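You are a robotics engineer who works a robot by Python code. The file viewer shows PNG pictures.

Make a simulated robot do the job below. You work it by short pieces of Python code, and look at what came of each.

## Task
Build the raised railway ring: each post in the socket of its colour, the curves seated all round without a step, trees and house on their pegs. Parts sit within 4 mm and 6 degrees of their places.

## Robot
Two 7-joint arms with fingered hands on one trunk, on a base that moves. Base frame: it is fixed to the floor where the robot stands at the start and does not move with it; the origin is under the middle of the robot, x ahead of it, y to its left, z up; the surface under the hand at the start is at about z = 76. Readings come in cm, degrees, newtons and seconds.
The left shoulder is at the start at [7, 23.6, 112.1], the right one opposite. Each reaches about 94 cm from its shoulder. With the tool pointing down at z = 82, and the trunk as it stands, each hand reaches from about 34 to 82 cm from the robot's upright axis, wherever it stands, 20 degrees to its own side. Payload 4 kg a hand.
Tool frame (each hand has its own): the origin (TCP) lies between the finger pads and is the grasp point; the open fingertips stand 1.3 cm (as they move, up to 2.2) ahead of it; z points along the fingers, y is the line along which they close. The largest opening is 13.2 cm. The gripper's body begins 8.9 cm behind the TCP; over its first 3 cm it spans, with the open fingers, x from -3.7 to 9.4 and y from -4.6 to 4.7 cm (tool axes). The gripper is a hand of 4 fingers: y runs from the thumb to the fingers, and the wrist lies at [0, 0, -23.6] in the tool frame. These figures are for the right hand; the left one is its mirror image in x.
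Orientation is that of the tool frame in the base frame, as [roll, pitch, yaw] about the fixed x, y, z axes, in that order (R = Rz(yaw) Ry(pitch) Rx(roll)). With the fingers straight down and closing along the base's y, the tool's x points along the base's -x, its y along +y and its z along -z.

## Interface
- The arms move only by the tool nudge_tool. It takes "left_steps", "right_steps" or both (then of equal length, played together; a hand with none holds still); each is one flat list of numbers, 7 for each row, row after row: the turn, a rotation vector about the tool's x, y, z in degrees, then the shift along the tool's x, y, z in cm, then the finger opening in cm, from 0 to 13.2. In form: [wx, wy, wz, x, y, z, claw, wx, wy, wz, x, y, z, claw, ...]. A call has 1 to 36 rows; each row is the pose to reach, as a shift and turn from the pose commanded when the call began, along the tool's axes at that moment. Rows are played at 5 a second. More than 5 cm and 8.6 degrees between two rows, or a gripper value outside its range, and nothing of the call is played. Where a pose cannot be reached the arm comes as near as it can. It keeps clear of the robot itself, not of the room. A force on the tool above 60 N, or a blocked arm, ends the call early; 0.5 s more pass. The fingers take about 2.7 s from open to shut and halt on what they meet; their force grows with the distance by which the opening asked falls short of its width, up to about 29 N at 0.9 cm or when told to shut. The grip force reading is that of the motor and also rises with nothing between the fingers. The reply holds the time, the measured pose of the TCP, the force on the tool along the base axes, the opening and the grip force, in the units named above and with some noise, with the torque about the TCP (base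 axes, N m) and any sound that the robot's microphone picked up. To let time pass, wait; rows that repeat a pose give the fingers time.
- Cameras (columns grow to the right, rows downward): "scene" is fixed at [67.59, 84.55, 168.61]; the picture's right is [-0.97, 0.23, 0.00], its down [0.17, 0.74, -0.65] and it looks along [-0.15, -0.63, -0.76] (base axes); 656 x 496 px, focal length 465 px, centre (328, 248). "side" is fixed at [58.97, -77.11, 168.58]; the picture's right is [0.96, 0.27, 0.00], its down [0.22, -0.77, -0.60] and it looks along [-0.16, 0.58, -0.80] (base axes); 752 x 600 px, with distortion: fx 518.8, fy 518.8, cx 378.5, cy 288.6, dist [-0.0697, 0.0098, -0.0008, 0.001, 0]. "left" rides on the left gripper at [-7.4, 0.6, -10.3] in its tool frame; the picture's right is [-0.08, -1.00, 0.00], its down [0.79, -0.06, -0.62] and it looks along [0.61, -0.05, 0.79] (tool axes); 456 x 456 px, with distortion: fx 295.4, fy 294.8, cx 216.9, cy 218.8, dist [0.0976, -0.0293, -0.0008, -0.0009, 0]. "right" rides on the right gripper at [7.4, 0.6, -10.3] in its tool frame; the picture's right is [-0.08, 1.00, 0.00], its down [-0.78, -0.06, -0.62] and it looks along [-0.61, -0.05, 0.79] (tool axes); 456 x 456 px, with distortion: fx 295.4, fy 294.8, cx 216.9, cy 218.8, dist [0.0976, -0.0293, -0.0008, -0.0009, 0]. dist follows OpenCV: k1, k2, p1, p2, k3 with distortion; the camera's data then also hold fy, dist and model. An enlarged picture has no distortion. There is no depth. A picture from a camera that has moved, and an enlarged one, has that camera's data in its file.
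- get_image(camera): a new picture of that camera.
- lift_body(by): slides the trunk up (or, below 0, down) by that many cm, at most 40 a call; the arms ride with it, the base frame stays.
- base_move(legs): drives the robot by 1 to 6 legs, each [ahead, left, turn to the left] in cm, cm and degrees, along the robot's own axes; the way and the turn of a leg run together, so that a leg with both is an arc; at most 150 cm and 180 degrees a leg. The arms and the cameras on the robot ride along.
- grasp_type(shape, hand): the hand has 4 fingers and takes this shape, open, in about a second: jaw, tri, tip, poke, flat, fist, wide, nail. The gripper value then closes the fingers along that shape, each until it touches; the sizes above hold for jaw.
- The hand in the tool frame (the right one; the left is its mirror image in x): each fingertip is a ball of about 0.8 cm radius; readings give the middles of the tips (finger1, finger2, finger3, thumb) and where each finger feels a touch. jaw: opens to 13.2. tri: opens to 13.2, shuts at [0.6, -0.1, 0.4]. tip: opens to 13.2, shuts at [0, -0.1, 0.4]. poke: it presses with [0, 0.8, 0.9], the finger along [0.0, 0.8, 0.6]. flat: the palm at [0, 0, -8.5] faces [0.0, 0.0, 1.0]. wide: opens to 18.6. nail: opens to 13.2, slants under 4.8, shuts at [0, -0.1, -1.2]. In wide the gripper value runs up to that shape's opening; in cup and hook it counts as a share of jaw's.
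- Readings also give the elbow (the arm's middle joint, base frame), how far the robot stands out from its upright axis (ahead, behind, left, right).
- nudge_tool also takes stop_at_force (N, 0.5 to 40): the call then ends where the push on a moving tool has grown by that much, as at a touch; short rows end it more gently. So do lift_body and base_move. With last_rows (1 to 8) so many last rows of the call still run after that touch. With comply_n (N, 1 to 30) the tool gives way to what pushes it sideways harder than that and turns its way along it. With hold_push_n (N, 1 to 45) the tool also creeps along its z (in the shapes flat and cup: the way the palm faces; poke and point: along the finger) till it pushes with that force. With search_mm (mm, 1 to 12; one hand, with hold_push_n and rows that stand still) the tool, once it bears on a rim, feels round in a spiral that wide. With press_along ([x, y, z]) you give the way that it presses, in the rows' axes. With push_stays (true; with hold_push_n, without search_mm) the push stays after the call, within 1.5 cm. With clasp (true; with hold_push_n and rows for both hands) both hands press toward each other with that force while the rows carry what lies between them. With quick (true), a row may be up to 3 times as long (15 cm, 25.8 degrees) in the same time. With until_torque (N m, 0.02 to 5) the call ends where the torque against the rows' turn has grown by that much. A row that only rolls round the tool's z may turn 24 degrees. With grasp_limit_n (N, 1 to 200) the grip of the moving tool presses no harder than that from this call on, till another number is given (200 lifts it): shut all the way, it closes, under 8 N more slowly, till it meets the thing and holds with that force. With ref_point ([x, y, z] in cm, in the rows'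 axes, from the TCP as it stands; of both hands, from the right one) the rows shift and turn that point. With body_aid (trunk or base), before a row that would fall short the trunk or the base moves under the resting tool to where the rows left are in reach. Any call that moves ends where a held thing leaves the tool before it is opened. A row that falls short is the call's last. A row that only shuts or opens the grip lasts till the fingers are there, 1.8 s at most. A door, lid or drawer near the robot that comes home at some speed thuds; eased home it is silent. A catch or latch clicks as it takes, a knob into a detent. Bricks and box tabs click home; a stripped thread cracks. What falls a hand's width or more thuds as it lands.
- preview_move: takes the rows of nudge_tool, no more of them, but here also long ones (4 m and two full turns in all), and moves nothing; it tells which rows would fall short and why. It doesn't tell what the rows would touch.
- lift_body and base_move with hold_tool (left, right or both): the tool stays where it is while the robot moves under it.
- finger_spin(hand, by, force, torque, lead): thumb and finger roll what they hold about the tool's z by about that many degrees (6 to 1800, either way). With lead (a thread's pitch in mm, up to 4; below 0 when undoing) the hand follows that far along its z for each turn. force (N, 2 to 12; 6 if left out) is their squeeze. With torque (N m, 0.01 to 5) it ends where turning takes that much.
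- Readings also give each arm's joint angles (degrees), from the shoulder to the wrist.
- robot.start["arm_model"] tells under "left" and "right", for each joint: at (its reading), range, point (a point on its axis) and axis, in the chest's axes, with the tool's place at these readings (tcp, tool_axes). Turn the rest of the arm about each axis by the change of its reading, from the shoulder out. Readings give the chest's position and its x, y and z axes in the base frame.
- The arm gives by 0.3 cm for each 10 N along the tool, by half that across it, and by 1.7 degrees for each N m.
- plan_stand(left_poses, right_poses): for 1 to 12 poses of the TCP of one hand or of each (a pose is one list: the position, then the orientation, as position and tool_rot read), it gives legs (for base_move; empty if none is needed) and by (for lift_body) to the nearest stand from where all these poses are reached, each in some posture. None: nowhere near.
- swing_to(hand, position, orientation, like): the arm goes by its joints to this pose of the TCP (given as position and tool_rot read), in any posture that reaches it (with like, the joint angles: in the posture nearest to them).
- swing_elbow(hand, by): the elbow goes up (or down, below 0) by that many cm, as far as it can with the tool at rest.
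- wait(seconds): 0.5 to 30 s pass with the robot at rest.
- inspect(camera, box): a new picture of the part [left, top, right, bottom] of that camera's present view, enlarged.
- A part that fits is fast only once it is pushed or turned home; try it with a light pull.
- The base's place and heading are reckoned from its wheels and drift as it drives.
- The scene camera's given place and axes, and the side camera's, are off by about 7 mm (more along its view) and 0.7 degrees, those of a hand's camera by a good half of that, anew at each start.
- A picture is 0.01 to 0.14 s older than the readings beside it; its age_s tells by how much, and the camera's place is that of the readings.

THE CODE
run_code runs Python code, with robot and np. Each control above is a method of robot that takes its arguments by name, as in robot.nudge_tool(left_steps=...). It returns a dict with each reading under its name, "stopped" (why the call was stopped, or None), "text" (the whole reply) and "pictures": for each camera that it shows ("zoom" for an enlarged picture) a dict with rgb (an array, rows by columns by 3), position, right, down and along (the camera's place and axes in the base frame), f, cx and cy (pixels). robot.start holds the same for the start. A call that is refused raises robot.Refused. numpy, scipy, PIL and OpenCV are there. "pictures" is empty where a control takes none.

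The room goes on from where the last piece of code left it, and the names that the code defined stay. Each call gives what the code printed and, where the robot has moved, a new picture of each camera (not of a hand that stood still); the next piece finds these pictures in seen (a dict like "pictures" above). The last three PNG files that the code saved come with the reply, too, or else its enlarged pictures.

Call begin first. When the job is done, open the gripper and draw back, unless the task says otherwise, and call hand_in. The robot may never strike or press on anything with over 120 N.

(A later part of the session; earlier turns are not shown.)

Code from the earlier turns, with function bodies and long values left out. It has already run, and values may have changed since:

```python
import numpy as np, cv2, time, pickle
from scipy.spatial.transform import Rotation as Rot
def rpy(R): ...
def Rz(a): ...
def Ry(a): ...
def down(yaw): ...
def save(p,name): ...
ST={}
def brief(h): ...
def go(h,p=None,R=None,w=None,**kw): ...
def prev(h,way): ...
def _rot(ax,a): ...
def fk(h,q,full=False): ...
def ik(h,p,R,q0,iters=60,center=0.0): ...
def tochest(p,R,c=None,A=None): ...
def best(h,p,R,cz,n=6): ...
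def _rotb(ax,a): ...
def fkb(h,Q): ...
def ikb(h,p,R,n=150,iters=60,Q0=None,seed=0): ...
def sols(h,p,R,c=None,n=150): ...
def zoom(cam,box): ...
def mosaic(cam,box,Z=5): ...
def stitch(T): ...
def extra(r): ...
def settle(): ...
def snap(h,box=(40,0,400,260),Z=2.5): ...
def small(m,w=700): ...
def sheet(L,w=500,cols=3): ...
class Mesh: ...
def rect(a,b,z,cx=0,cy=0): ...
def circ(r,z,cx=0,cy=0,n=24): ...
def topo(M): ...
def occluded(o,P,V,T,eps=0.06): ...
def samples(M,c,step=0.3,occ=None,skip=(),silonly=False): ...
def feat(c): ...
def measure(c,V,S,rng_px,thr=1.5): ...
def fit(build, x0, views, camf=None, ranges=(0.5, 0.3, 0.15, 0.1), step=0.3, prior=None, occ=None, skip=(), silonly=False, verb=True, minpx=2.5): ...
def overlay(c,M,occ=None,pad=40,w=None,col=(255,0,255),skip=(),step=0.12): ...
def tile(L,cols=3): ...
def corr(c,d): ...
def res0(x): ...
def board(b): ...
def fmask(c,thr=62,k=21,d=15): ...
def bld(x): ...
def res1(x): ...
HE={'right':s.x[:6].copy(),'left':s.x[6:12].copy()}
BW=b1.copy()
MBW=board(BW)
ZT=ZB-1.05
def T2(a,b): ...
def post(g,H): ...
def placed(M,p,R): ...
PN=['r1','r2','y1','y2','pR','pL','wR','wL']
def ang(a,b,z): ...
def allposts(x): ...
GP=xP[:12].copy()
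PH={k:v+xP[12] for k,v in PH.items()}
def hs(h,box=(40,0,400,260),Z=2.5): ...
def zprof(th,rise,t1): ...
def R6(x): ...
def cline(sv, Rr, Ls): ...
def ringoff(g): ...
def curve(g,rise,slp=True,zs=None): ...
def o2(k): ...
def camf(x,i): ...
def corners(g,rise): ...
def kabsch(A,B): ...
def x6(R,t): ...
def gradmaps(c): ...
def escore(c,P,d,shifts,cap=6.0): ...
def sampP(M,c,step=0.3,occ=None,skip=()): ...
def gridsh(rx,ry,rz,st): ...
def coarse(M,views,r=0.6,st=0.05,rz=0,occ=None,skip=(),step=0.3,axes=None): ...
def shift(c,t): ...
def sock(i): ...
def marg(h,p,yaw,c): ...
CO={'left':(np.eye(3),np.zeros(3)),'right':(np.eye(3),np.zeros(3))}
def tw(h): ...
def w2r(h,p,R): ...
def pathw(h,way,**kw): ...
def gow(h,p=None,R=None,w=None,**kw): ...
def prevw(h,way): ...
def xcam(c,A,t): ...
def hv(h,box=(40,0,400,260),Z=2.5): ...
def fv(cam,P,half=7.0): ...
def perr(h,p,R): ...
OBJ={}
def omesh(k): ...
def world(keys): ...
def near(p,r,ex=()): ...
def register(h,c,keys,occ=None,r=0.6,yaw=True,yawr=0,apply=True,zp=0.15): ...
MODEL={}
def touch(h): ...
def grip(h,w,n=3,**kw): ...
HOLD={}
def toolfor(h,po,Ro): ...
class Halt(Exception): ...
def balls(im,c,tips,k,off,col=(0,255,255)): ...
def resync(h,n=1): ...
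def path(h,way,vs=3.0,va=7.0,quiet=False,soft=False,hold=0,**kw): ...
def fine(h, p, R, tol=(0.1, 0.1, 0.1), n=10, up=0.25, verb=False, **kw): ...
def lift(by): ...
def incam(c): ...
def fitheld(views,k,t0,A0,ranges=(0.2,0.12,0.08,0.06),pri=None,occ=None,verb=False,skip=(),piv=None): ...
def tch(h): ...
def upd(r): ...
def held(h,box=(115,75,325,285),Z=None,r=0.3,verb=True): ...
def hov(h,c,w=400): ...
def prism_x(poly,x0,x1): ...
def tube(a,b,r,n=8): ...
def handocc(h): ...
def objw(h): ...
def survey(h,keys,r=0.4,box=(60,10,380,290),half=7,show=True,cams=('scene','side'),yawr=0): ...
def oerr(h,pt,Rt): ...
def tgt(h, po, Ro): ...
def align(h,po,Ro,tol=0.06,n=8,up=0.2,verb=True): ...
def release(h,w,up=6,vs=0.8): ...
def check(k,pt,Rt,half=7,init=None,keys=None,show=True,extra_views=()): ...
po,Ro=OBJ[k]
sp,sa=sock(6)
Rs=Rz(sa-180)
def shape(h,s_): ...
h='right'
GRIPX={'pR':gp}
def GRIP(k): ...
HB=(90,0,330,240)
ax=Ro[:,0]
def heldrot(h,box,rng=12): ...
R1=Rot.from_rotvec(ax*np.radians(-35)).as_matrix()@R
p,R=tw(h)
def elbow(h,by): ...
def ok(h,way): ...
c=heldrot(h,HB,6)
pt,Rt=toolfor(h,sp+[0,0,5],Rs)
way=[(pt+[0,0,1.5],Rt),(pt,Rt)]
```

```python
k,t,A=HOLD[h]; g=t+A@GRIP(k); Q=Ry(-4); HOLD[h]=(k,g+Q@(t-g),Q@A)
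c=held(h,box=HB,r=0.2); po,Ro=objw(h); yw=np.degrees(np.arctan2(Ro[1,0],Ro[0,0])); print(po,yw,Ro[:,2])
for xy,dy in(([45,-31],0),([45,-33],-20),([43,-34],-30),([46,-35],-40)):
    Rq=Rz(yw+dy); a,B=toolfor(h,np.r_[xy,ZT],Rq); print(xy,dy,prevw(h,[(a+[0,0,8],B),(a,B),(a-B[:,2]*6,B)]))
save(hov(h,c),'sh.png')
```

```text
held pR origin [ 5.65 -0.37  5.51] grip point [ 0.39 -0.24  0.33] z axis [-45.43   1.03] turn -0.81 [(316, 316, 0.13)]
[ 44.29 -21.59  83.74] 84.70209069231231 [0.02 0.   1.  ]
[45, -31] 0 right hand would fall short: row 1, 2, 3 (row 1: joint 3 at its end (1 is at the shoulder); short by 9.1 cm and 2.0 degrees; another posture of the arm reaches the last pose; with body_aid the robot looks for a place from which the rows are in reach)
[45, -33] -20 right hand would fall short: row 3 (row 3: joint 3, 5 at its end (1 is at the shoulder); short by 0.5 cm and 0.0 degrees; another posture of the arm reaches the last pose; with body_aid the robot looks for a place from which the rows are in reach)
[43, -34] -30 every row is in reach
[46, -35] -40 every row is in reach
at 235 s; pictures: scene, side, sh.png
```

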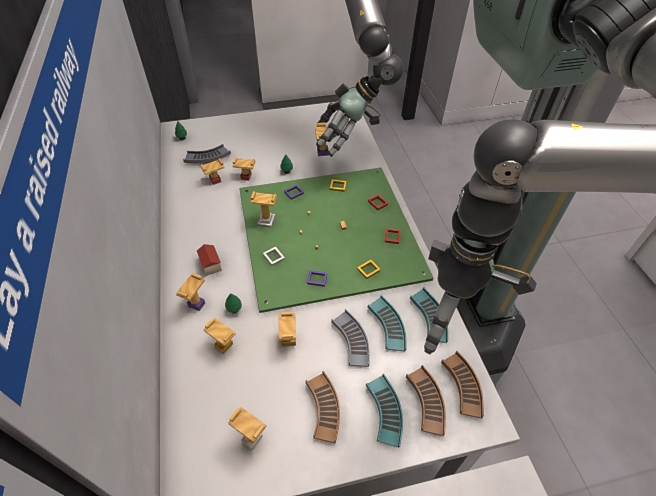

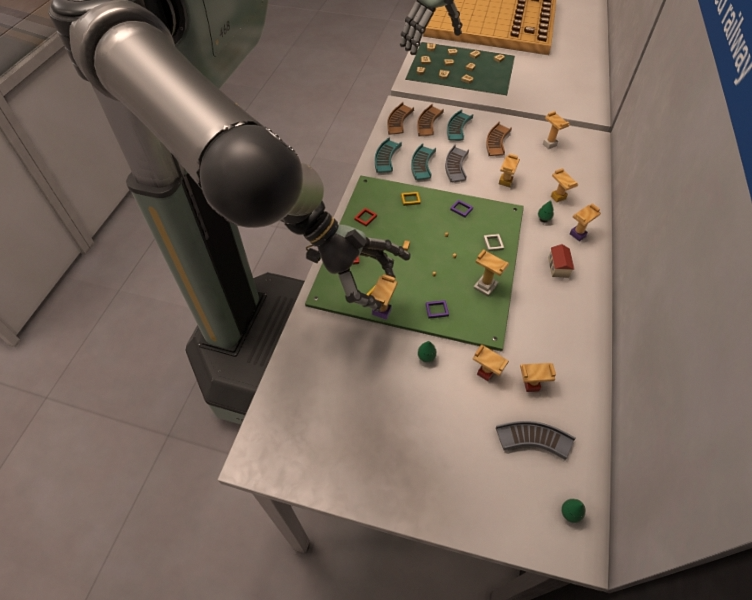

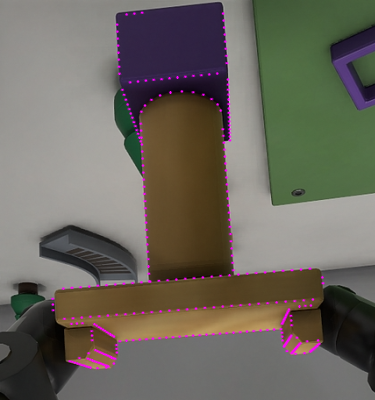

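```python
Rq=Rz(yw-40); spot=np.array([42,-36,ZT]); a,B=toolfor(h,spot,Rq)
ok(h,[(a+[0,0,8],B),(a,B),(a-B[:,2]*6,B)])
r=pathw(h,[(a+[0,0,7],B,None),(a+[0,0,1.5],B,None)],vs=1.0,va=5)
c=held(h,box=HB,r=0.2); F=[fv(n,objw(h)[0]+[0,0,3],7) for n in('scene','side')]
po,Ro=objw(h); oc=handocc(h)
p1,R1,x=fitheld([c]+F,k,po,Ro,ranges=(0.3,0.15,0.1,0.07),pri=lambda x:np.r_[x[:3]/0.3,x[3:]/3],occ=[None,oc,oc],piv=po+Ro@GRIP(k),verb=True); print(x,R1[:,2],p1)
p,R=tw(h); HOLD[h]=(k,R.T@(p1-p),R.T@R1)
r=gow(h,*toolfor(h,spot+[0,0,0.8],Rq),vs=0.4,stop_at_force=3)
r=gow(h,*tgt(h,spot+[0,0,-0.4],Rq),vs=0.15,stop_at_force=3,soft=True); print(oerr(h,spot,Rq))
c=held(h,box=HB,r=0.2); print(oerr(h,spot,Rq)); save(hov(h,c),'sh.png')
```

```text
right p=[ 42.15 -36.15  85.42] rot=[178.7  45.6 133.3] F=[-0.1  0.4  0. ] M=[-0.01 -0.02  0.01] w=5.48 g=10.0 q=[ 41  61 -98 119  -3 -87  43]
  held pR origin [ 5.55 -0.24  5.42] grip point [ 0.28 -0.12  0.25] z axis [-45.52   0.97] turn -0.93 [(228, 228, 0.1)]
  fit (found, sampled, median mm): [(236, 238, 0.22), (67, 67, 0.25), (303, 303, 0.16)]
[ 0.13 -0.05 -0.03 -0.12  0.48  0.34] [0.01 0.   1.  ] [ 42.12 -36.23  77.61]
right p=[ 41.89 -35.99  84.69] rot=[177.7  45.7 132.7] F=[ 0.3 -0.2  0. ] M=[ 0.01 -0.02  0.03] w=5.48 g=9.7 q=[  44   60 -103  118   -3  -87   47]
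  ! ["stopped in row 8 (right hand): the force on the tool changed by as much as was asked; the commanded pose now lies on the row's line, as far along as the tool got"]
right p=[ 41.84 -35.9   83.76] rot=[177.8  45.7 132.7] F=[-0.4  0.5  0.7] M=[0.03 0.02 0.01] w=5.48 g=10.1 q=[  45   59 -104  116   -3  -86   48]
(array([-0.04,  0.08, -0.15]), array([ 0.05, -0.13,  0.28]))
  held pR origin [ 5.48 -0.22  5.51] grip point [ 0.21 -0.06  0.34] z axis [-45.54   1.29] turn -1.10 [(234, 234, 0.11)]
(array([-0.04,  0.06, -0.14]), array([-0.06, -0.18, -0.21]))
at 244 s; pictures: scene, right, side, sh.png
```

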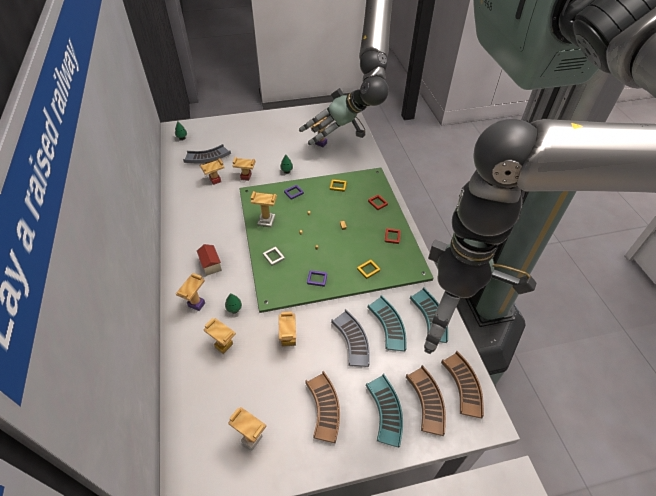

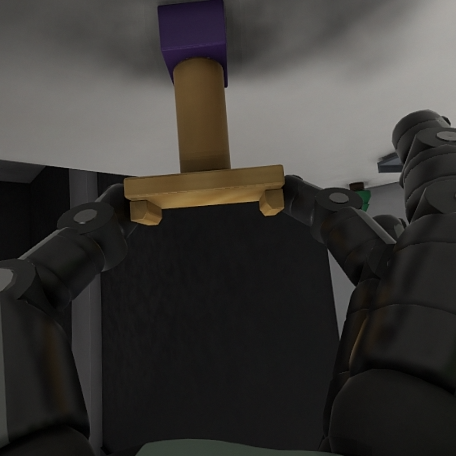

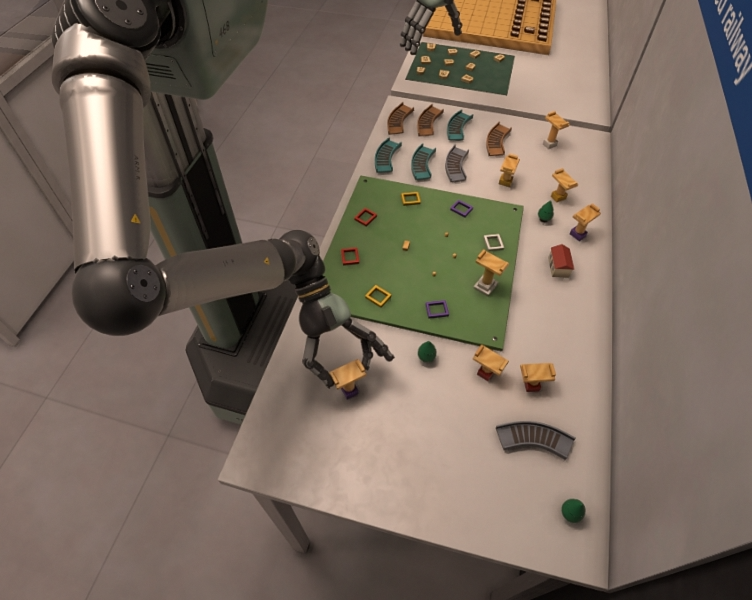

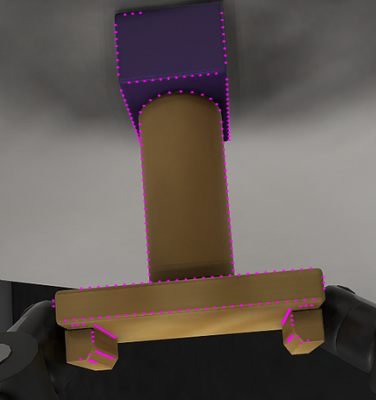

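```python
lib12 = r'''
def register(h,c,keys,occ=None,r=0.6,yaw=True,yawr=0,apply=True,zp=0.03):
    M=world(keys); piv=c['toolw'][0].copy(); piv[2]=ZT; z0=CO[h][1][2]
    def T(x): A=Rz(x[3]); return A,piv-A@piv+x[:3]
    best=None
    for a in (np.arange(-yawr,yawr+.01,0.4) if yawr else [0]):
        sh,sc,n=coarse(M,[xcam(c,*T(np.r_[0,0,-z0,a]))],r=r,st=0.05 if r<1 else 0.08,occ=occ,step=0.5)
        if best is None or sc>best[0]: best=(sc,np.r_[-sh[:2],-z0,a])
    x=fit(lambda x:M,best[1],[c],camf=lambda x,i:xcam(c,*T(x)),ranges=(0.15,0.1,0.07,0.06),occ=occ,prior=lambda x:np.r_[(x[2]+z0)/zp,x[3]/(1 if yaw else .01)],verb=False)
    A,t=T(x); c2=xcam(c,A,t); c2['toolw']=(A@c['toolw'][0]+t,A@c['toolw'][1]); sc=coarse(M,[c2],r=0,occ=occ)[1]
    print('  register',h,'d=',x,'ztot %.2f score %.2f'%(x[2]+z0,sc),fit.info); register.sc=sc
    if apply: CO[h]=(A@CO[h][0],A@CO[h][1]+t)
    return c2
def yawof(R): return np.degrees(np.arctan2(R[1,0],R[0,0]))
def locate(k,half=7,r=0.6,rot=0):
    po,Ro=OBJ[k]; F=[fv(n,po+[0,0,2],half) for n in('scene','side')]; oc=handocc('right').merge(world(near(po,14,[k])+['board']))
    B=[]
    for a in (np.arange(-rot,rot+.1,2) if rot else [0]):
        sh,sc,n=coarse(placed(MODEL[k],po,Rz(a)@Ro),F,r=r,occ=oc,step=0.4); B.append((sc,a,sh))
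    sc,a,sh=max(B,key=lambda b:b[0])
    x=fit(lambda x:placed(MODEL[k],po+[x[0],x[1],0],Rz(x[2])@Ro),np.r_[sh[:2],a],F,ranges=(0.15,0.1,0.07),occ=oc,verb=False)
    OBJ[k]=(po+[x[0],x[1],0],Rz(x[2])@Ro); print('  locate',k,x,fit.info)
def hbox(h): return (115,75,325,285) if h=='right' else (105,75,315,285)
def pick_post(h,k,psi,r=0.6,yawr=0,above=True):
    R=down(psi); capc=OBJ[k][0]+GRIP(k); pg=capc-R@[0,-0.12,0.44]
    ok(h,[(pg+[0,0,8],R),(pg,R)])
    pathw(h,[(pg+[0,0,8],R,5.6),(pg+[0,0,3.5],R,5.6)],quiet=True)
    c=hv(h); c=register(h,c,['board']+near(pg,16),r=r,yawr=yawr)
    if register.sc<1.6: save(overlay(c,world(['board']+near(pg,16)),w=700),'sh.png'); raise Halt('poor registration')
    gow(h,pg+[0,0,2.2],R,vs=1.0,quiet=True); gow(h,pg,R,vs=0.8,stop_at_force=6,quiet=True)
    e,i=fine(h,pg,R,tol=(0.15,0.1,0.055),n=14); print('  fine',e,i)
    if abs(e[2])>0.09: raise Halt('height not centred')
    p,Rn=tw(h); HOLD[h]=(k,Rn.T@(OBJ[k][0]-p),Rn.T@OBJ[k][1]); H0=HOLD[h]
    c=held(h,box=hbox(h)); g=HOLD[h][1]+HOLD[h][2]@GRIP(k)
    if abs(g[2]-0.42)>0.2 or abs(g[1]+0.12)>0.25 or abs(g[0])>0.4: save(hov(h,c),'sh.png'); raise Halt('grip point off')
    HOLD[h]=H0
    grip(h,4.4); grip(h,0,grasp_limit_n=8); T=np.array(tch(h)); print('  touch',T.tolist(),ST[h+'_width'])
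    if len(T)<4 or np.isnan(T).any() or abs(ST[h+'_width']-3.25)>0.3: raise Halt('grip not as expected')
    gow(h,p+[0,0,0.6],None,vs=0.25,quiet=True); upd(robot.wait(seconds=1.0)); c=held(h,box=hbox(h)); T2_=np.array(tch(h))
    if np.isnan(T2_).any() or abs(ST[h+'_width']-3.25)>0.3: raise Halt('grip changed')
    save(hov(h,c),'sh.png')
def carry(h,way,vs=1.2,va=5):
    ok(h,way); pathw(h,[(a,b,None) for a,b in way],vs=vs,va=va)
def sockR(h,i,psi):
    # socket pose of the held post for a tool yaw near psi
    sp,sa=sock(i); best=None
    for a in(sa,sa+180):
        R=toolfor(h,sp,Rz(a))[1]; d=np.linalg.norm(Rot.from_matrix(R@down(psi).T).as_rotvec())
        if best is None or d<best[0]: best=(d,Rz(a))
    return sp,best[1]
def seat(h,sp,Rs,z0,tries=4,F=4,vs=0.2,okz=0.3,tol=0.06):
    for j in range(tries):
        align(h,sp+[0,0,z0],Rs,tol=tol)
        gow(h,*tgt(h,sp+[0,0,-0.25],Rs),vs=vs,stop_at_force=F,soft=True,quiet=True); e,a=oerr(h,sp,Rs); print('  down',e,a,ST[h+'_force'])
        if e[2]<okz: return True
        p,R=tw(h); gow(h,p+[0,0,z0-e[2]+0.3],None,vs=0.3,quiet=True)
        survey(h,['board']+near(sp,20,[HOLD[h][0]]),show=True)
    raise Halt('not seated')
def place_post(h,i,psi,r=0.5,yawr=0):
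    k=HOLD[h][0]; sp,Rs=sockR(h,i,psi); keys=['board']+near(sp,20,[k])
    ok(h,[toolfor(h,sp+[0,0,3],Rs),toolfor(h,sp+[0,0,-0.3],Rs)])
    gow(h,*toolfor(h,sp+[0,0,2.0],Rs),vs=0.8,stop_at_force=4)
    survey(h,keys,r=r,yawr=yawr); print('  at',oerr(h,sp,Rs))
    if register.sc<1.6: raise Halt('poor registration')
    seat(h,sp,Rs,1.25)
    release(h,5.4,up=9); OBJ[k]=(sp.copy(),Rs.copy())
    F=[fv(n,sp+[0,0,3],7) for n in('scene','side')]; save(tile([overlay(v,omesh(k),occ=MBW,w=350,pad=40,step=0.3) for v in F]),'sh.png')
def extra(r):
    keys=('time','left_','right_','trunk travel','robot x','stands out','chest ','left joints allow','right joints allow')
    return [l.replace("the force on the tool changed by as much as was asked; the commanded pose now lies on the row's line, as far along as the tool got",'touch') for l in r['text'].split('\n') if not l.startswith(keys)]
'''
open('lib12.py','w').write(lib12); exec(lib12)
grip(h,8.2,n=4); po,Ro=objw(h); OBJ[k]=(np.r_[po[:2],ZT],Rz(yawof(Ro))); HOLD.pop(h); GRIPX.pop('pR')
p,R=tw(h); r=pathw(h,[(p-R[:,2]*3+[0,0,0.5],None,None)],vs=0.8,stop_at_force=5)
way=[(p-R[:,2]*4+[0,0,5],R),([44,-35,96],down(-20)),([43,-36,96],down(44))]
print(prevw(h,way)); ok(h,way)
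r=pathw(h,[(a,b,None) for a,b in way]); shape(h,'jaw'); locate('pR',rot=2); print(OBJ['pR'][0],yawof(OBJ['pR'][1]))
pick_post(h,'pR',yawof(OBJ['pR'][1]))
```

```text
right p=[ 40.3  -34.44  86.38] rot=[177.9  45.6 132.6] F=[-0.3 -0.5  0.1] M=[-0.01  0.    0.01] w=8.13 g=0.0 q=[  44   61 -103  122   -3  -91   47]
right hand would fall short: row 3, 4, 5 (row 3: joint 6 at its end (1 is at the shoulder); short by 1.1 cm and 9.0 degrees; another posture of the arm reaches the last pose; with body_aid the robot looks for a place from which the rows are in reach)
Traceback (most recent call last):
  File "code50", line 77, in <module>
    print(prevw(h,way)); ok(h,way)
                         ~~^^^^^^^
  File "code47", line 8, in ok
    if 'every row' not in t: raise Halt(t)
                             ^^^^^^^^^^^^^
Halt: right hand would fall short: row 3, 4, 5 (row 3: joint 6 at its end (1 is at the shoulder); short by 1.1 cm and 9.0 degrees; another posture of the arm reaches the last pose; with body_aid the robot looks for a place from which the rows are in reach)
at 247 s; pictures: scene, right, side
```

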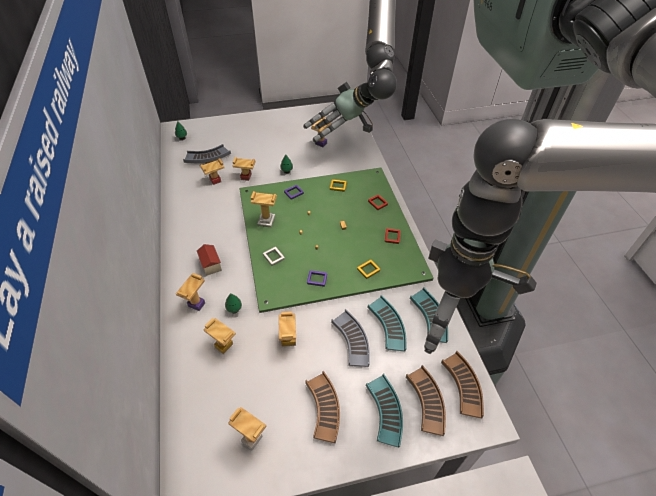

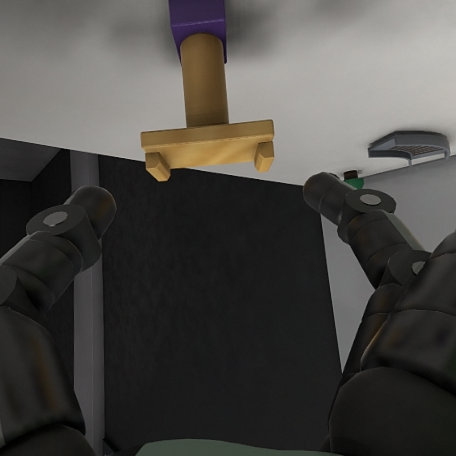

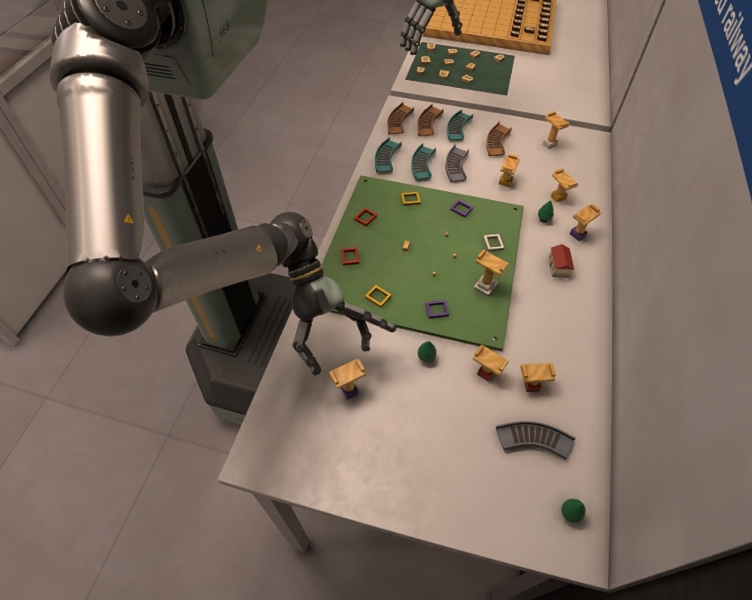

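```python
def swing(h,p,R):
    pr,Rr=w2r(h,p,R); Q,M=sols(h,pr,Rr); kk=(Q[:,0]>45)&(Q[:,2]<-80)&(Q[:,5]>-50)&(Q[:,4]<0); q=Q[kk][0]
    r=upd(robot.swing_to(hand=h,position=[float(v) for v in pr],orientation=rpy(Rr).tolist(),like=q.tolist())); resync(h)
    print(brief(h),extra(r))
    if r['stopped']: raise Halt(r['stopped'])
p,R=tw(h)
for way in ([(p-R[:,2]*1.5+[0,0,3],R),([46,-36,99],R)],[(p-R[:,2]*1.5+[0,0,3],R),([48,-34,98],R)]):
    t=prevw(h,way); print(t)
    if 'every' in t: break
ok(h,way); r=pathw(h,[(a,b,None) for a,b in way])
swing(h,[47,-34,102],down(44))
shape(h,'jaw'); locate('pR',rot=2); print(OBJ['pR'][0],yawof(OBJ['pR'][1]))
pick_post(h,'pR',yawof(OBJ['pR'][1]))
```

```text
every row is in reach
right p=[ 45.85 -35.98  98.97] rot=[177.9  45.5 132.7] F=[-0.2 -0.3  0. ] M=[ 0.01 -0.03 -0.01] w=8.13 g=0.1 q=[ 27  66 -70 133  29 -98  -4]
right p=[ 46.96 -34.03 101.88] rot=[ 180.    -0.1 -135.8] F=[-0.8 -0.7 -0.7] M=[-0.01 -0.02  0.01] w=8.13 g=0.0 q=[ 118   56 -134  113  -66    6    8] []
  locate pR [ 0.05  0.02 -0.49] [(249, 250, 0.22), (227, 227, 0.14)]
[ 41.99 -35.96  76.09] 44.181795227523345
  register right d= [-0.02  0.01  0.01 -0.06] ztot -0.02 score 2.03 [(165, 165, 0.09)]
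  fine [-0.07 -0.02  0.05] 2
  held pR origin [-0.06 -0.13  7.46] grip point [-0.04 -0.13  0.45] z axis [0.12 0.03] turn 0.04 [(261, 262, 0.07)]
  touch [[2.26, 1.79, 0.52], [0.03, 1.71, 0.51], [-2.3, 1.76, 0.49], [-0.02, -1.93, 0.36]] 3.21
  held pR origin [-0.07 -0.15  7.39] grip point [-0.03 -0.1   0.38] z axis [0.29 0.36] turn 1.47 [(226, 226, 0.09)]
at 266 s; pictures: scene, right, side, sh.png
```

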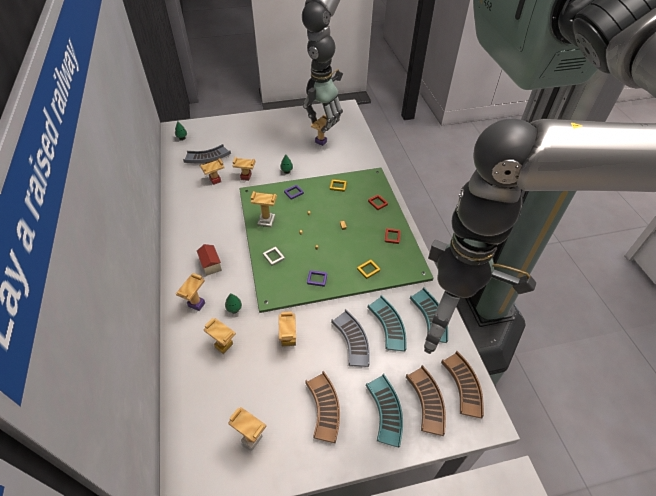

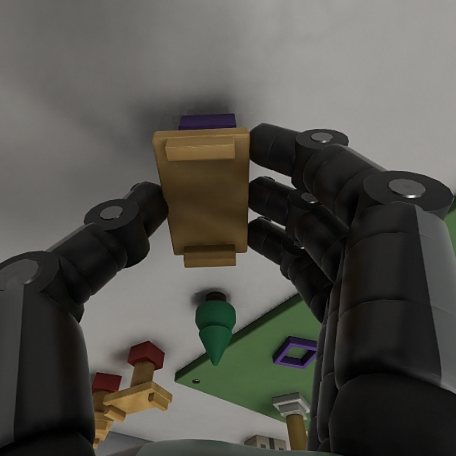

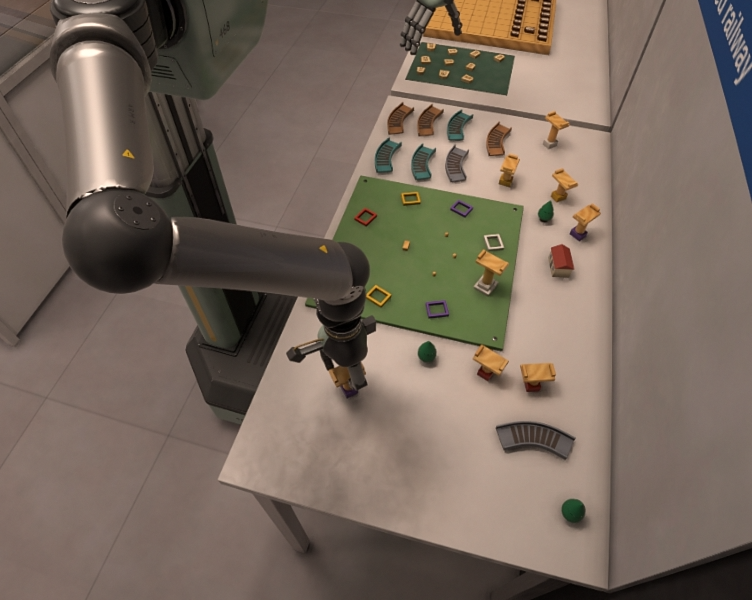

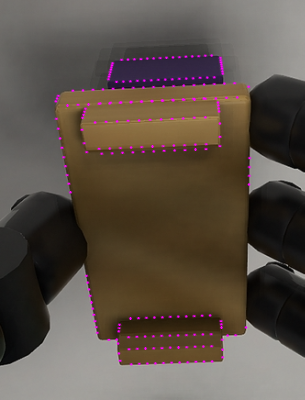

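```python
p,R=tw(h); sp,Rs=sockR(h,6,113); pt,Rt=toolfor(h,sp+[0,0,5],Rs)
carry(h,[(np.r_[p[:2],pt[2]],R),([44,-20,pt[2]],down(80)),(pt,Rt)]); c=held(h,box=hbox(h))
place_post(h,6,113)
```

```text
right p=[ 54.63 -13.6   89.76] rot=[179.8  -0.2 -66. ] F=[-0.3 -0.2 -0.2] M=[-0.04  0.    0.02] w=3.17 g=7.7 q=[  91   21 -121   86  -60    2  -49]
  held pR origin [ 0.31 -0.12  7.48] grip point [ 0.2  -0.12  0.47] z axis [-0.86  0.05] turn 1.25 [(232, 232, 0.12)]
right p=[ 54.61 -13.52  86.65] rot=[179.7   0.6 -65.3] F=[-0.6  0.5  0.4] M=[-0.01  0.02  0.  ] w=3.20 g=8.4 q=[  87   20 -122   82  -57    2  -52]
  register right d= [-0.13  0.02  0.   -0.16] ztot -0.02 score 2.08 [(406, 421, 0.14)]
  survey pR change [ 0.02  0.19  0.11  0.41  0.16 -0.  ] [(214, 214, 0.11), (327, 333, 0.27), (178, 178, 0.15)] grip point [ 0.04 -0.21  0.36]
  at (array([ 0.09, -0.09,  2.13]), array([ 0.23, -0.17,  0.12]))
  align 0 [ 0.04 -0.05  0.1 ] [ 0.03 -0.37  0.02]
  ! ['stopped in row 8 (right hand): touch']
  down [ 0.01 -0.17  0.14] [ 0.03 -0.37  0.02] [-1.2, 1.2, 0.8]
at 283 s; pictures: scene, right, side, sh.png
```

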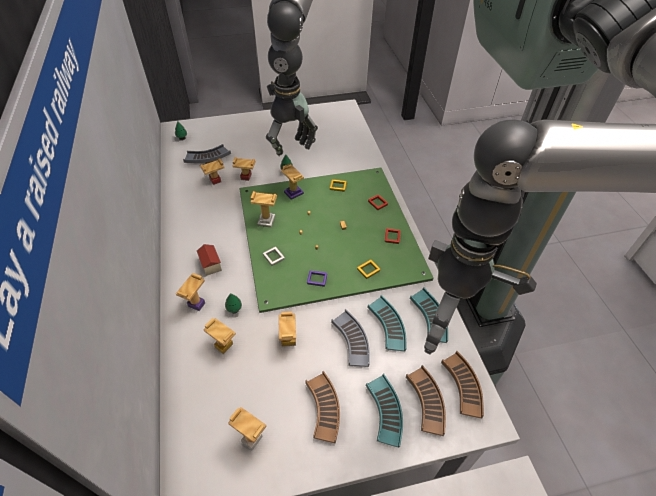

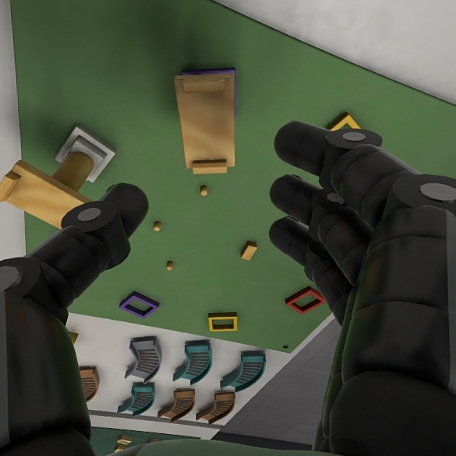

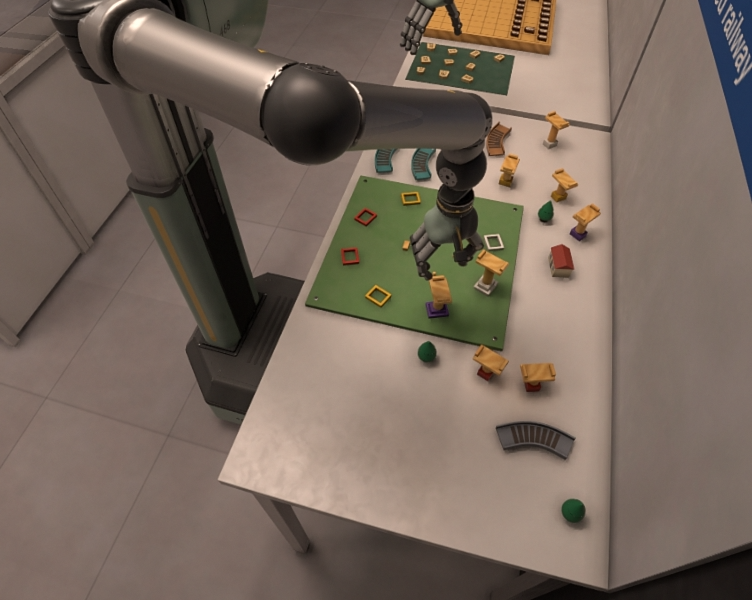

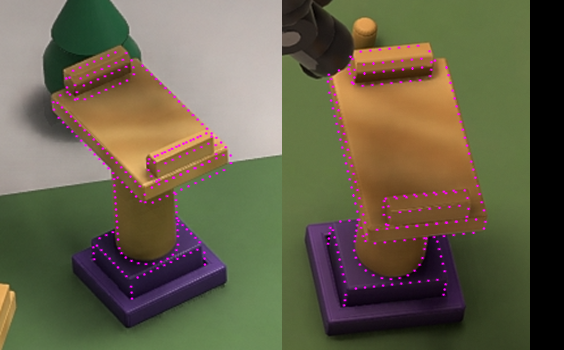

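```python
r=pathw(h,[([52,-22,99],down(60),None),([42,-48,100],down(0),None)])
for k,i in(('wR',7),('pR',6)):
    sp,sa=sock(i); check(k,sp,OBJ[k][1],init=(sp+[0,0,0.1],OBJ[k][1]),show=False)
F=[fv(n,[59,-9,80],10) for n in('scene','side')]
def two(x):
    g=GP.copy(); g[2]=x[0]; M=Mesh()
    for j,k in enumerate(('wR','pR')):
        M.merge(post(g,PH[k[0]]+x[1]),Rz(x[4+3*j]+yawof(OBJ[k][1])),sock(7-j)[0]+[x[2+3*j],x[3+3*j],0])
    return M
x=fit(two,np.r_[1.9,0.13,np.zeros(6)],F,ranges=(0.12,0.1,0.07),occ=MBW); print(x)
save(tile([overlay(v,two(x),occ=MBW,w=500,step=0.3) for v in F]),'sh.png')
```

```text
right p=[ 42.22 -48.15 100.06] rot=[ 180.    -0.4 -179.6] F=[-0.3  0.7  0.1] M=[ 0.   -0.02  0.02] w=5.32 g=0.0 q=[  98   80 -110  106  -79   -2   25]
  check wR (array([ 0.04, -0.01,  0.15]), array([ 0.09, -0.11,  0.04])) [(361, 362, 0.17), (353, 363, 0.16)]
  check pR (array([-0.09, -0.01,  0.13]), array([0.13, 0.27, 0.08])) [(355, 357, 0.22), (337, 340, 0.13)]
  fit (found, sampled, median mm): [(472, 475, 0.2), (454, 463, 0.17)]
[ 1.88  0.14 -0.02  0.03  0.02  0.05 -0.04  0.01]
at 288 s; pictures: scene, right, side, sh.png
```

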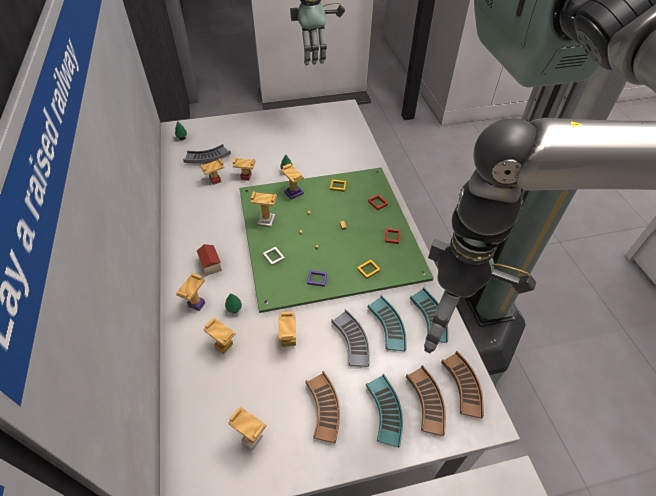

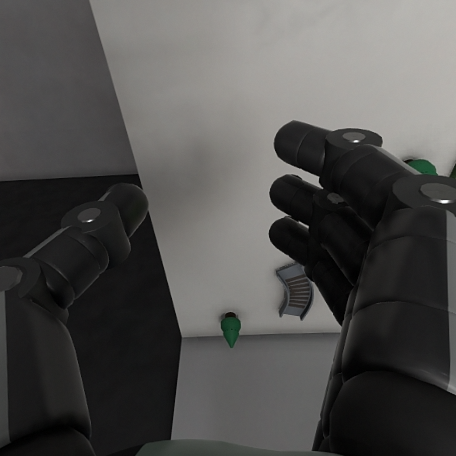

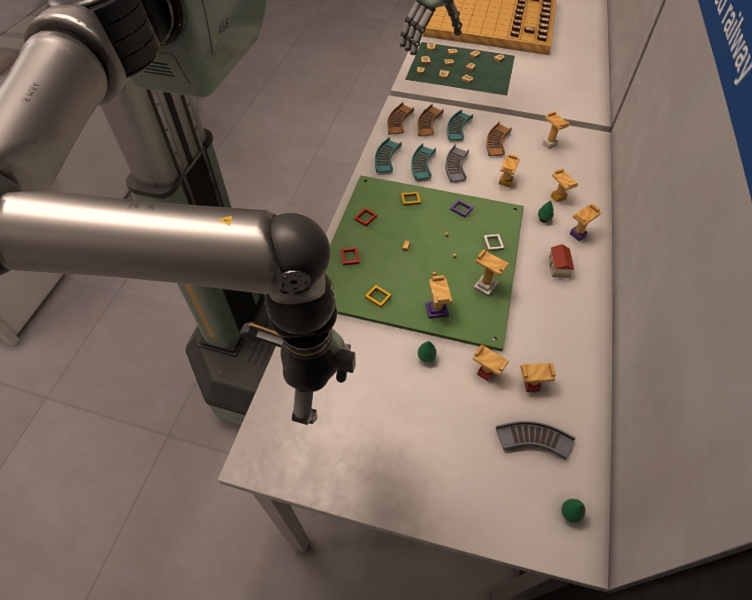

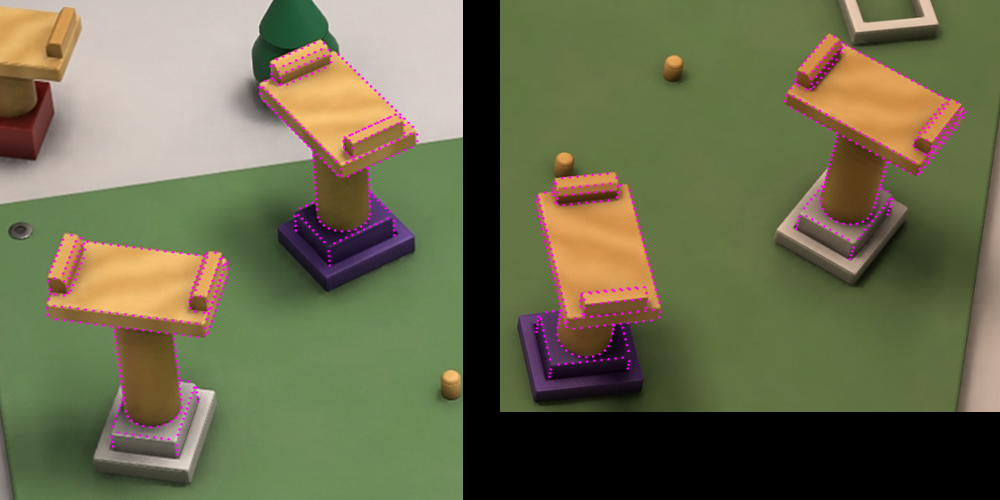

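```python
ZT-=0.14; PH={k:v+0.14 for k,v in PH.items()}; GP[2]=1.89; BW[11]=1.19; MBW=board(BW)
for k in PN:
    MODEL[k]=post(GP,PH[k[0]])
    if k not in('wR','pR'): OBJ[k][0][2]=ZT
for j,k in enumerate(('wR','pR')): OBJ[k]=(sock(7-j)[0]+[x[2+3*j],x[3+3*j],0],Rz(x[4+3*j]+yawof(OBJ[k][1])))
def drive(*legs):
    r=upd(robot.base_move(legs=[list(map(float,l)) for l in legs])); [resync(h) for h in('left','right')]
    print('  base',ST['robot x, y, heading'],extra(r))
    if r['stopped']: raise Halt(r['stopped'])
def reghigh(h,r=1.2,yawr=1.2,box=(40,0,400,300),show=False):
    c=hv(h,box,2); hk=[HOLD[h][0]] if h in HOLD else []; keys=['board']+near(tw(h)[0],30,hk)
    occ=placed(MODEL[hk[0]],*objw(h)) if hk else None
    c=register(h,c,keys,r=r,yawr=yawr,occ=occ)
    if show or register.sc<1.6: save(overlay(c,world(keys),w=700,step=0.4,occ=occ),'sh.png')
    if register.sc<1.6: raise Halt('poor registration')
    o='left' if h=='right' else 'right'; return c
drive([9,0,0]); lift(-4); print(ST['chest position'])
h='right'; r=gow(h,[60,-24,97],down(-20)); c=reghigh(h,show=True); print(CO[h])
```

```text
base [8.99, 0.05, 0.2] []
[9.25, 0.04, 133.18]
right p=[ 60.22 -23.77  97.01] rot=[-179.8   -0.3  160.3] F=[-0.2  0.5  0.4] M=[-0.03  0.02 -0.02] w=5.32 g=0.0 q=[ 100   43 -114  104  -72    4   80]
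  register right d= [0.38 0.03 0.02 0.17] ztot 0.00 score 2.10 [(843, 844, 0.17)]
(array([[ 1.,  0.,  0.],
       [-0.,  1.,  0.],
       [ 0.,  0.,  1.]]), array([0.24, 0.08, 0.  ]))
at 294 s; pictures: scene, right, left, side, sh.png
```

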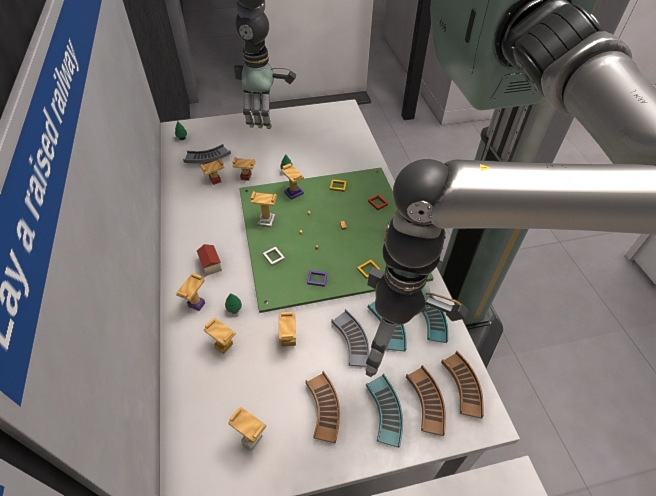

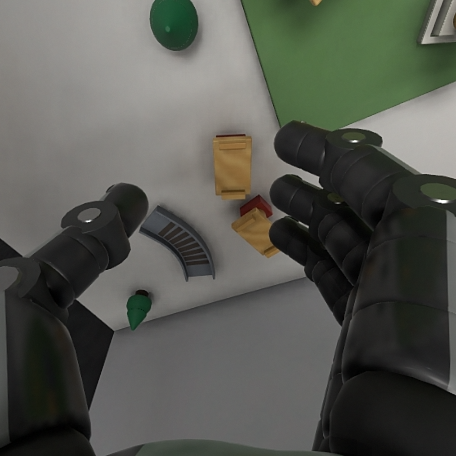

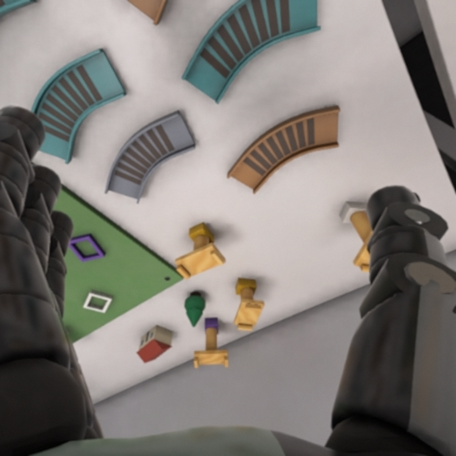

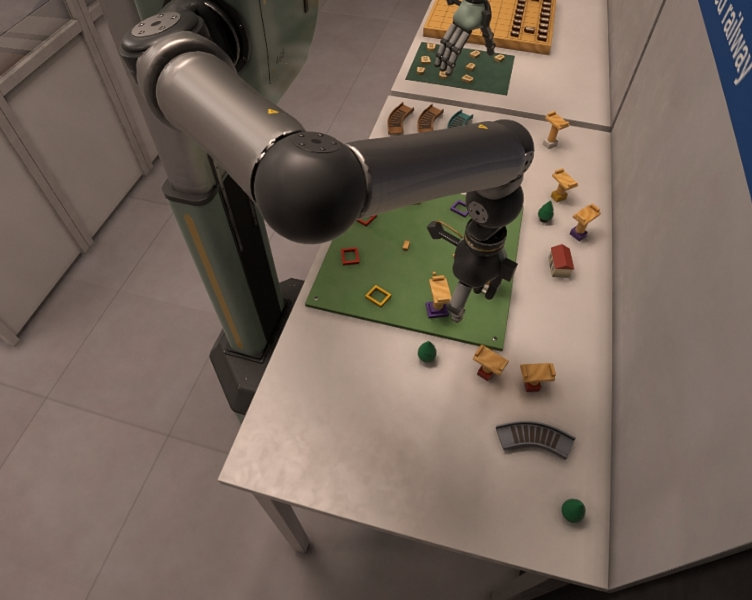

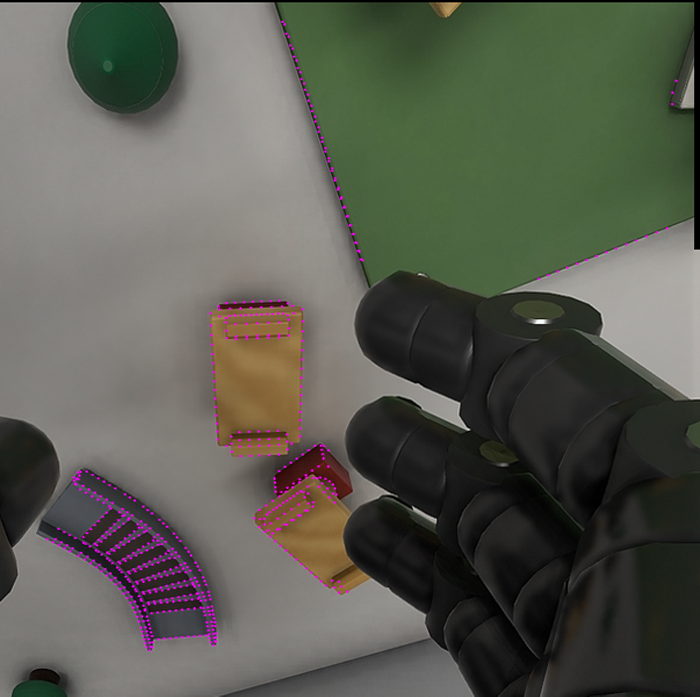

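```python
def transfer(h,i,psi,via=(),zf=88.5,psim=None):
    k=HOLD[h][0]; p,R=tw(h); sp,Rs=sockR(h,i,psi); pt,Rt=toolfor(h,np.r_[sp[:2],zf],Rs); z=pt[2]
    way=[(np.r_[p[:2],p[2]+2],R),(np.r_[p[:2],z],R)]+[(np.r_[v[:2],z],down(v[2])) for v in via]+[(pt,Rt),toolfor(h,sp+[0,0,4.5],Rs)]
    ok(h,way+[toolfor(h,sp,Rs)]); pathw(h,[(way[0][0],None,None)],vs=0.7,quiet=True); carry(h,way[1:]); held(h,box=hbox(h))
CO['left']=CO['right']
pick_post(h,'r1',yawof(OBJ['r1'][1])-180)
transfer(h,3,-22,via=[(42,-8,-22)])
place_post(h,3,-22)
```

```text
register right d= [-0.05  0.    0.    0.01] ztot 0.01 score 1.94 [(340, 340, 0.13)]
  fine [0.04 0.07 0.01] 0
  held r1 origin [ 0.02 -0.04  5.63] grip point [ 0.04 -0.03  0.48] z axis [0.27 0.07] turn -0.29 [(233, 233, 0.11)]
  touch [[2.3, 1.7, 0.48], [0.08, 1.81, 0.59], [-2.35, 1.66, 0.48], [0.03, -1.78, 0.29]] 3.27
  held r1 origin [-0.03 -0.13  5.56] grip point [ 0.   -0.09  0.41] z axis [0.39 0.51] turn 0.12 [(209, 211, 0.11)]
right p=[31.97  8.48 87.1 ] rot=[179.8  -0.5 158.1] F=[-0.7 -1.2 -0.7] M=[0.   0.01 0.02] w=3.22 g=7.8 q=[  86  -15 -116  114  -68  -14  149]
  held r1 origin [ 0.04 -0.25  5.6 ] grip point [ 0.08 -0.22  0.45] z axis [0.47 0.43] turn -0.10 [(198, 198, 0.07)]
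right p=[31.96  8.5  84.81] rot=[179.8  -0.5 158.1] F=[ 0.2 -0.5  0.1] M=[0.04 0.   0.01] w=3.23 g=7.8 q=[  82  -14 -118  111  -67  -17  146]
  register right d= [-0.12 -0.02  0.03  0.07] ztot 0.03 score 2.14 [(267, 276, 0.1)]
  survey r1 change [ 0.05  0.12 -0.01 -0.3  -1.8  -0.6 ] [(128, 167, 0.15), (0, 0, 0), (198, 237, 0.44)] grip point [ 0.08 -0.09  0.46]
  at (array([ 0.1 , -0.01,  2.13]), array([-0.15,  1.75, -0.49]))
  align 0 [-0.04 -0.04  0.01] [-0.35 -0.05 -0.1 ]
  ! ['stopped in row 8 (right hand): touch']
  down [ 0.04 -0.18  0.01] [-0.35 -0.05 -0.1 ] [-0.6, -0.4, 1.4]
at 328 s; pictures: scene, right, side, sh.png
```

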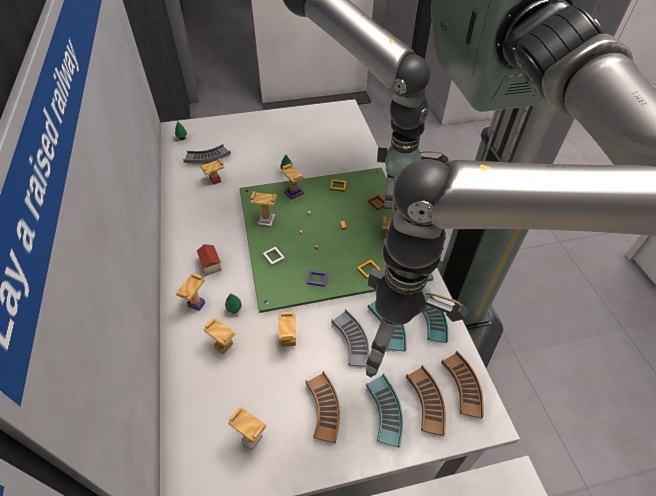

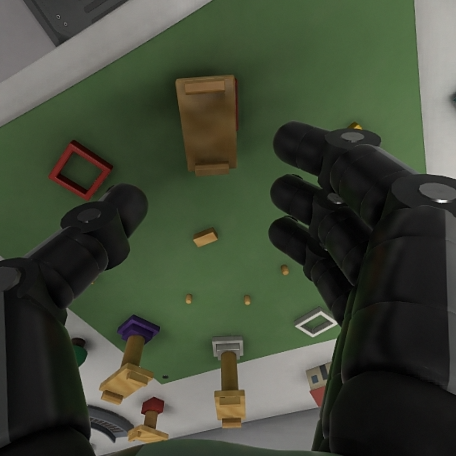

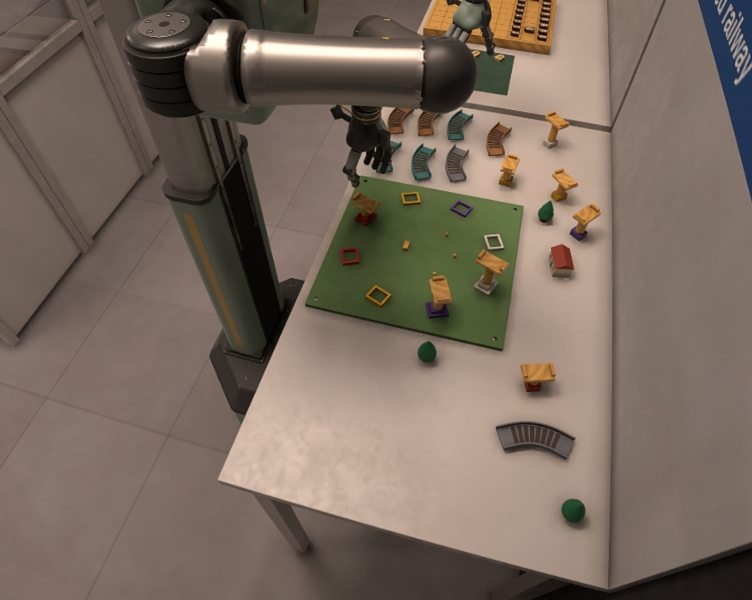

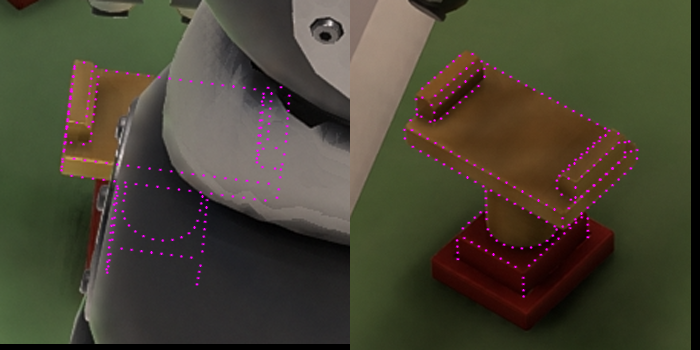

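```python
def survey(h,keys,r=0.4,box=(60,10,380,290),half=7,show=True,cams=('scene','side'),yawr=0,rg=(0.2,0.15,0.1,0.07)):
    k=HOLD[h][0]; c=hv(h,box,2.5)
    c=register(h,c,keys,occ=placed(MODEL[k],*objw(h)),r=r,yawr=yawr)
    po,Ro=objw(h); F=[fv(n,po+[0,0,2],half) for n in cams]; st=world(keys); oc=handocc(h).merge(st); F0=list(F)
    while True:
        p1,R1,x=fitheld([c]+F,k,po,Ro,ranges=rg,pri=lambda x:np.r_[x[:3]/0.1,x[3:]/0.4],occ=[st]+[oc]*len(F),piv=po+Ro@GRIP(k))
        bad=[i for i,q in enumerate(fit.info[1:]) if q[2]>0.31 or q[0]<0.85*q[1]]
        if not bad: break
        j=max(bad,key=lambda i:fit.info[1+i][2]); print('  drop',F[j]['cam'],fit.info); F.pop(j)
    p,R=tw(h); HOLD[h]=(k,R.T@(p1-p),R.T@R1); print('  survey',k,'change',x,fit.info,'grip point',HOLD[h][1]+HOLD[h][2]@GRIP(k))
    if show:
        M=placed(MODEL[k],p1,R1); save(tile([overlay(v,M,occ=o,w=400,pad=50,step=0.2) for v,o in zip([c]+F0,[st]+[oc]*len(F0))]),'sh.png')
    return [c]+F
def basexy(): return np.array(ST['robot x, y, heading'][:2])
def park(h,z=99,yaw=None):
    sg=1 if h=='left' else -1; p,R=tw(h); b=basexy(); z=max(z,ST['chest position'][2]-36)
    yaw=(90 if h=='left' else 90) if yaw is None else yaw
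    way=[(np.r_[p[:2],z],R),(np.r_[b+[45,sg*38],z],down(yaw)),(np.r_[b+[22,sg*58],z],down(yaw))]
    if sg*(p[1]-b[1])>38: way.pop(1)
    ok(h,way); pathw(h,[(a,c,None) for a,c in way],vs=3.5)
park('left',yaw=137)
h='right'
way=[([36,-5,96],down(-10)),([70,-24,94],down(18))]; ok(h,way); pathw(h,[(a,b,None) for a,b in way],quiet=True)
pick_post(h,'r2',yawof(OBJ['r2'][1])+180)
transfer(h,4,23,via=[(42,-8,23)])
place_post(h,4,23)
```

```text
Traceback (most recent call last):
  File "code56", line 22, in <module>
    park('left',yaw=137)
    ~~~~^^^^^^^^^^^^^^^^
  File "code56", line 21, in park
    ok(h,way); pathw(h,[(a,c,None) for a,c in way],vs=3.5)
    ~~^^^^^^^
  File "code47", line 8, in ok
    if 'every row' not in t: raise Halt(t)
                             ^^^^^^^^^^^^^
Halt: left hand would fall short: row 2, 3 (row 2: joint 3, 5 at its end (1 is at the shoulder); short by 8.7 cm and 0.0 degrees; another posture of the arm reaches the last pose; with body_aid the robot looks for a place from which the rows are in reach)
at 328 s; pictures: scene, side
```

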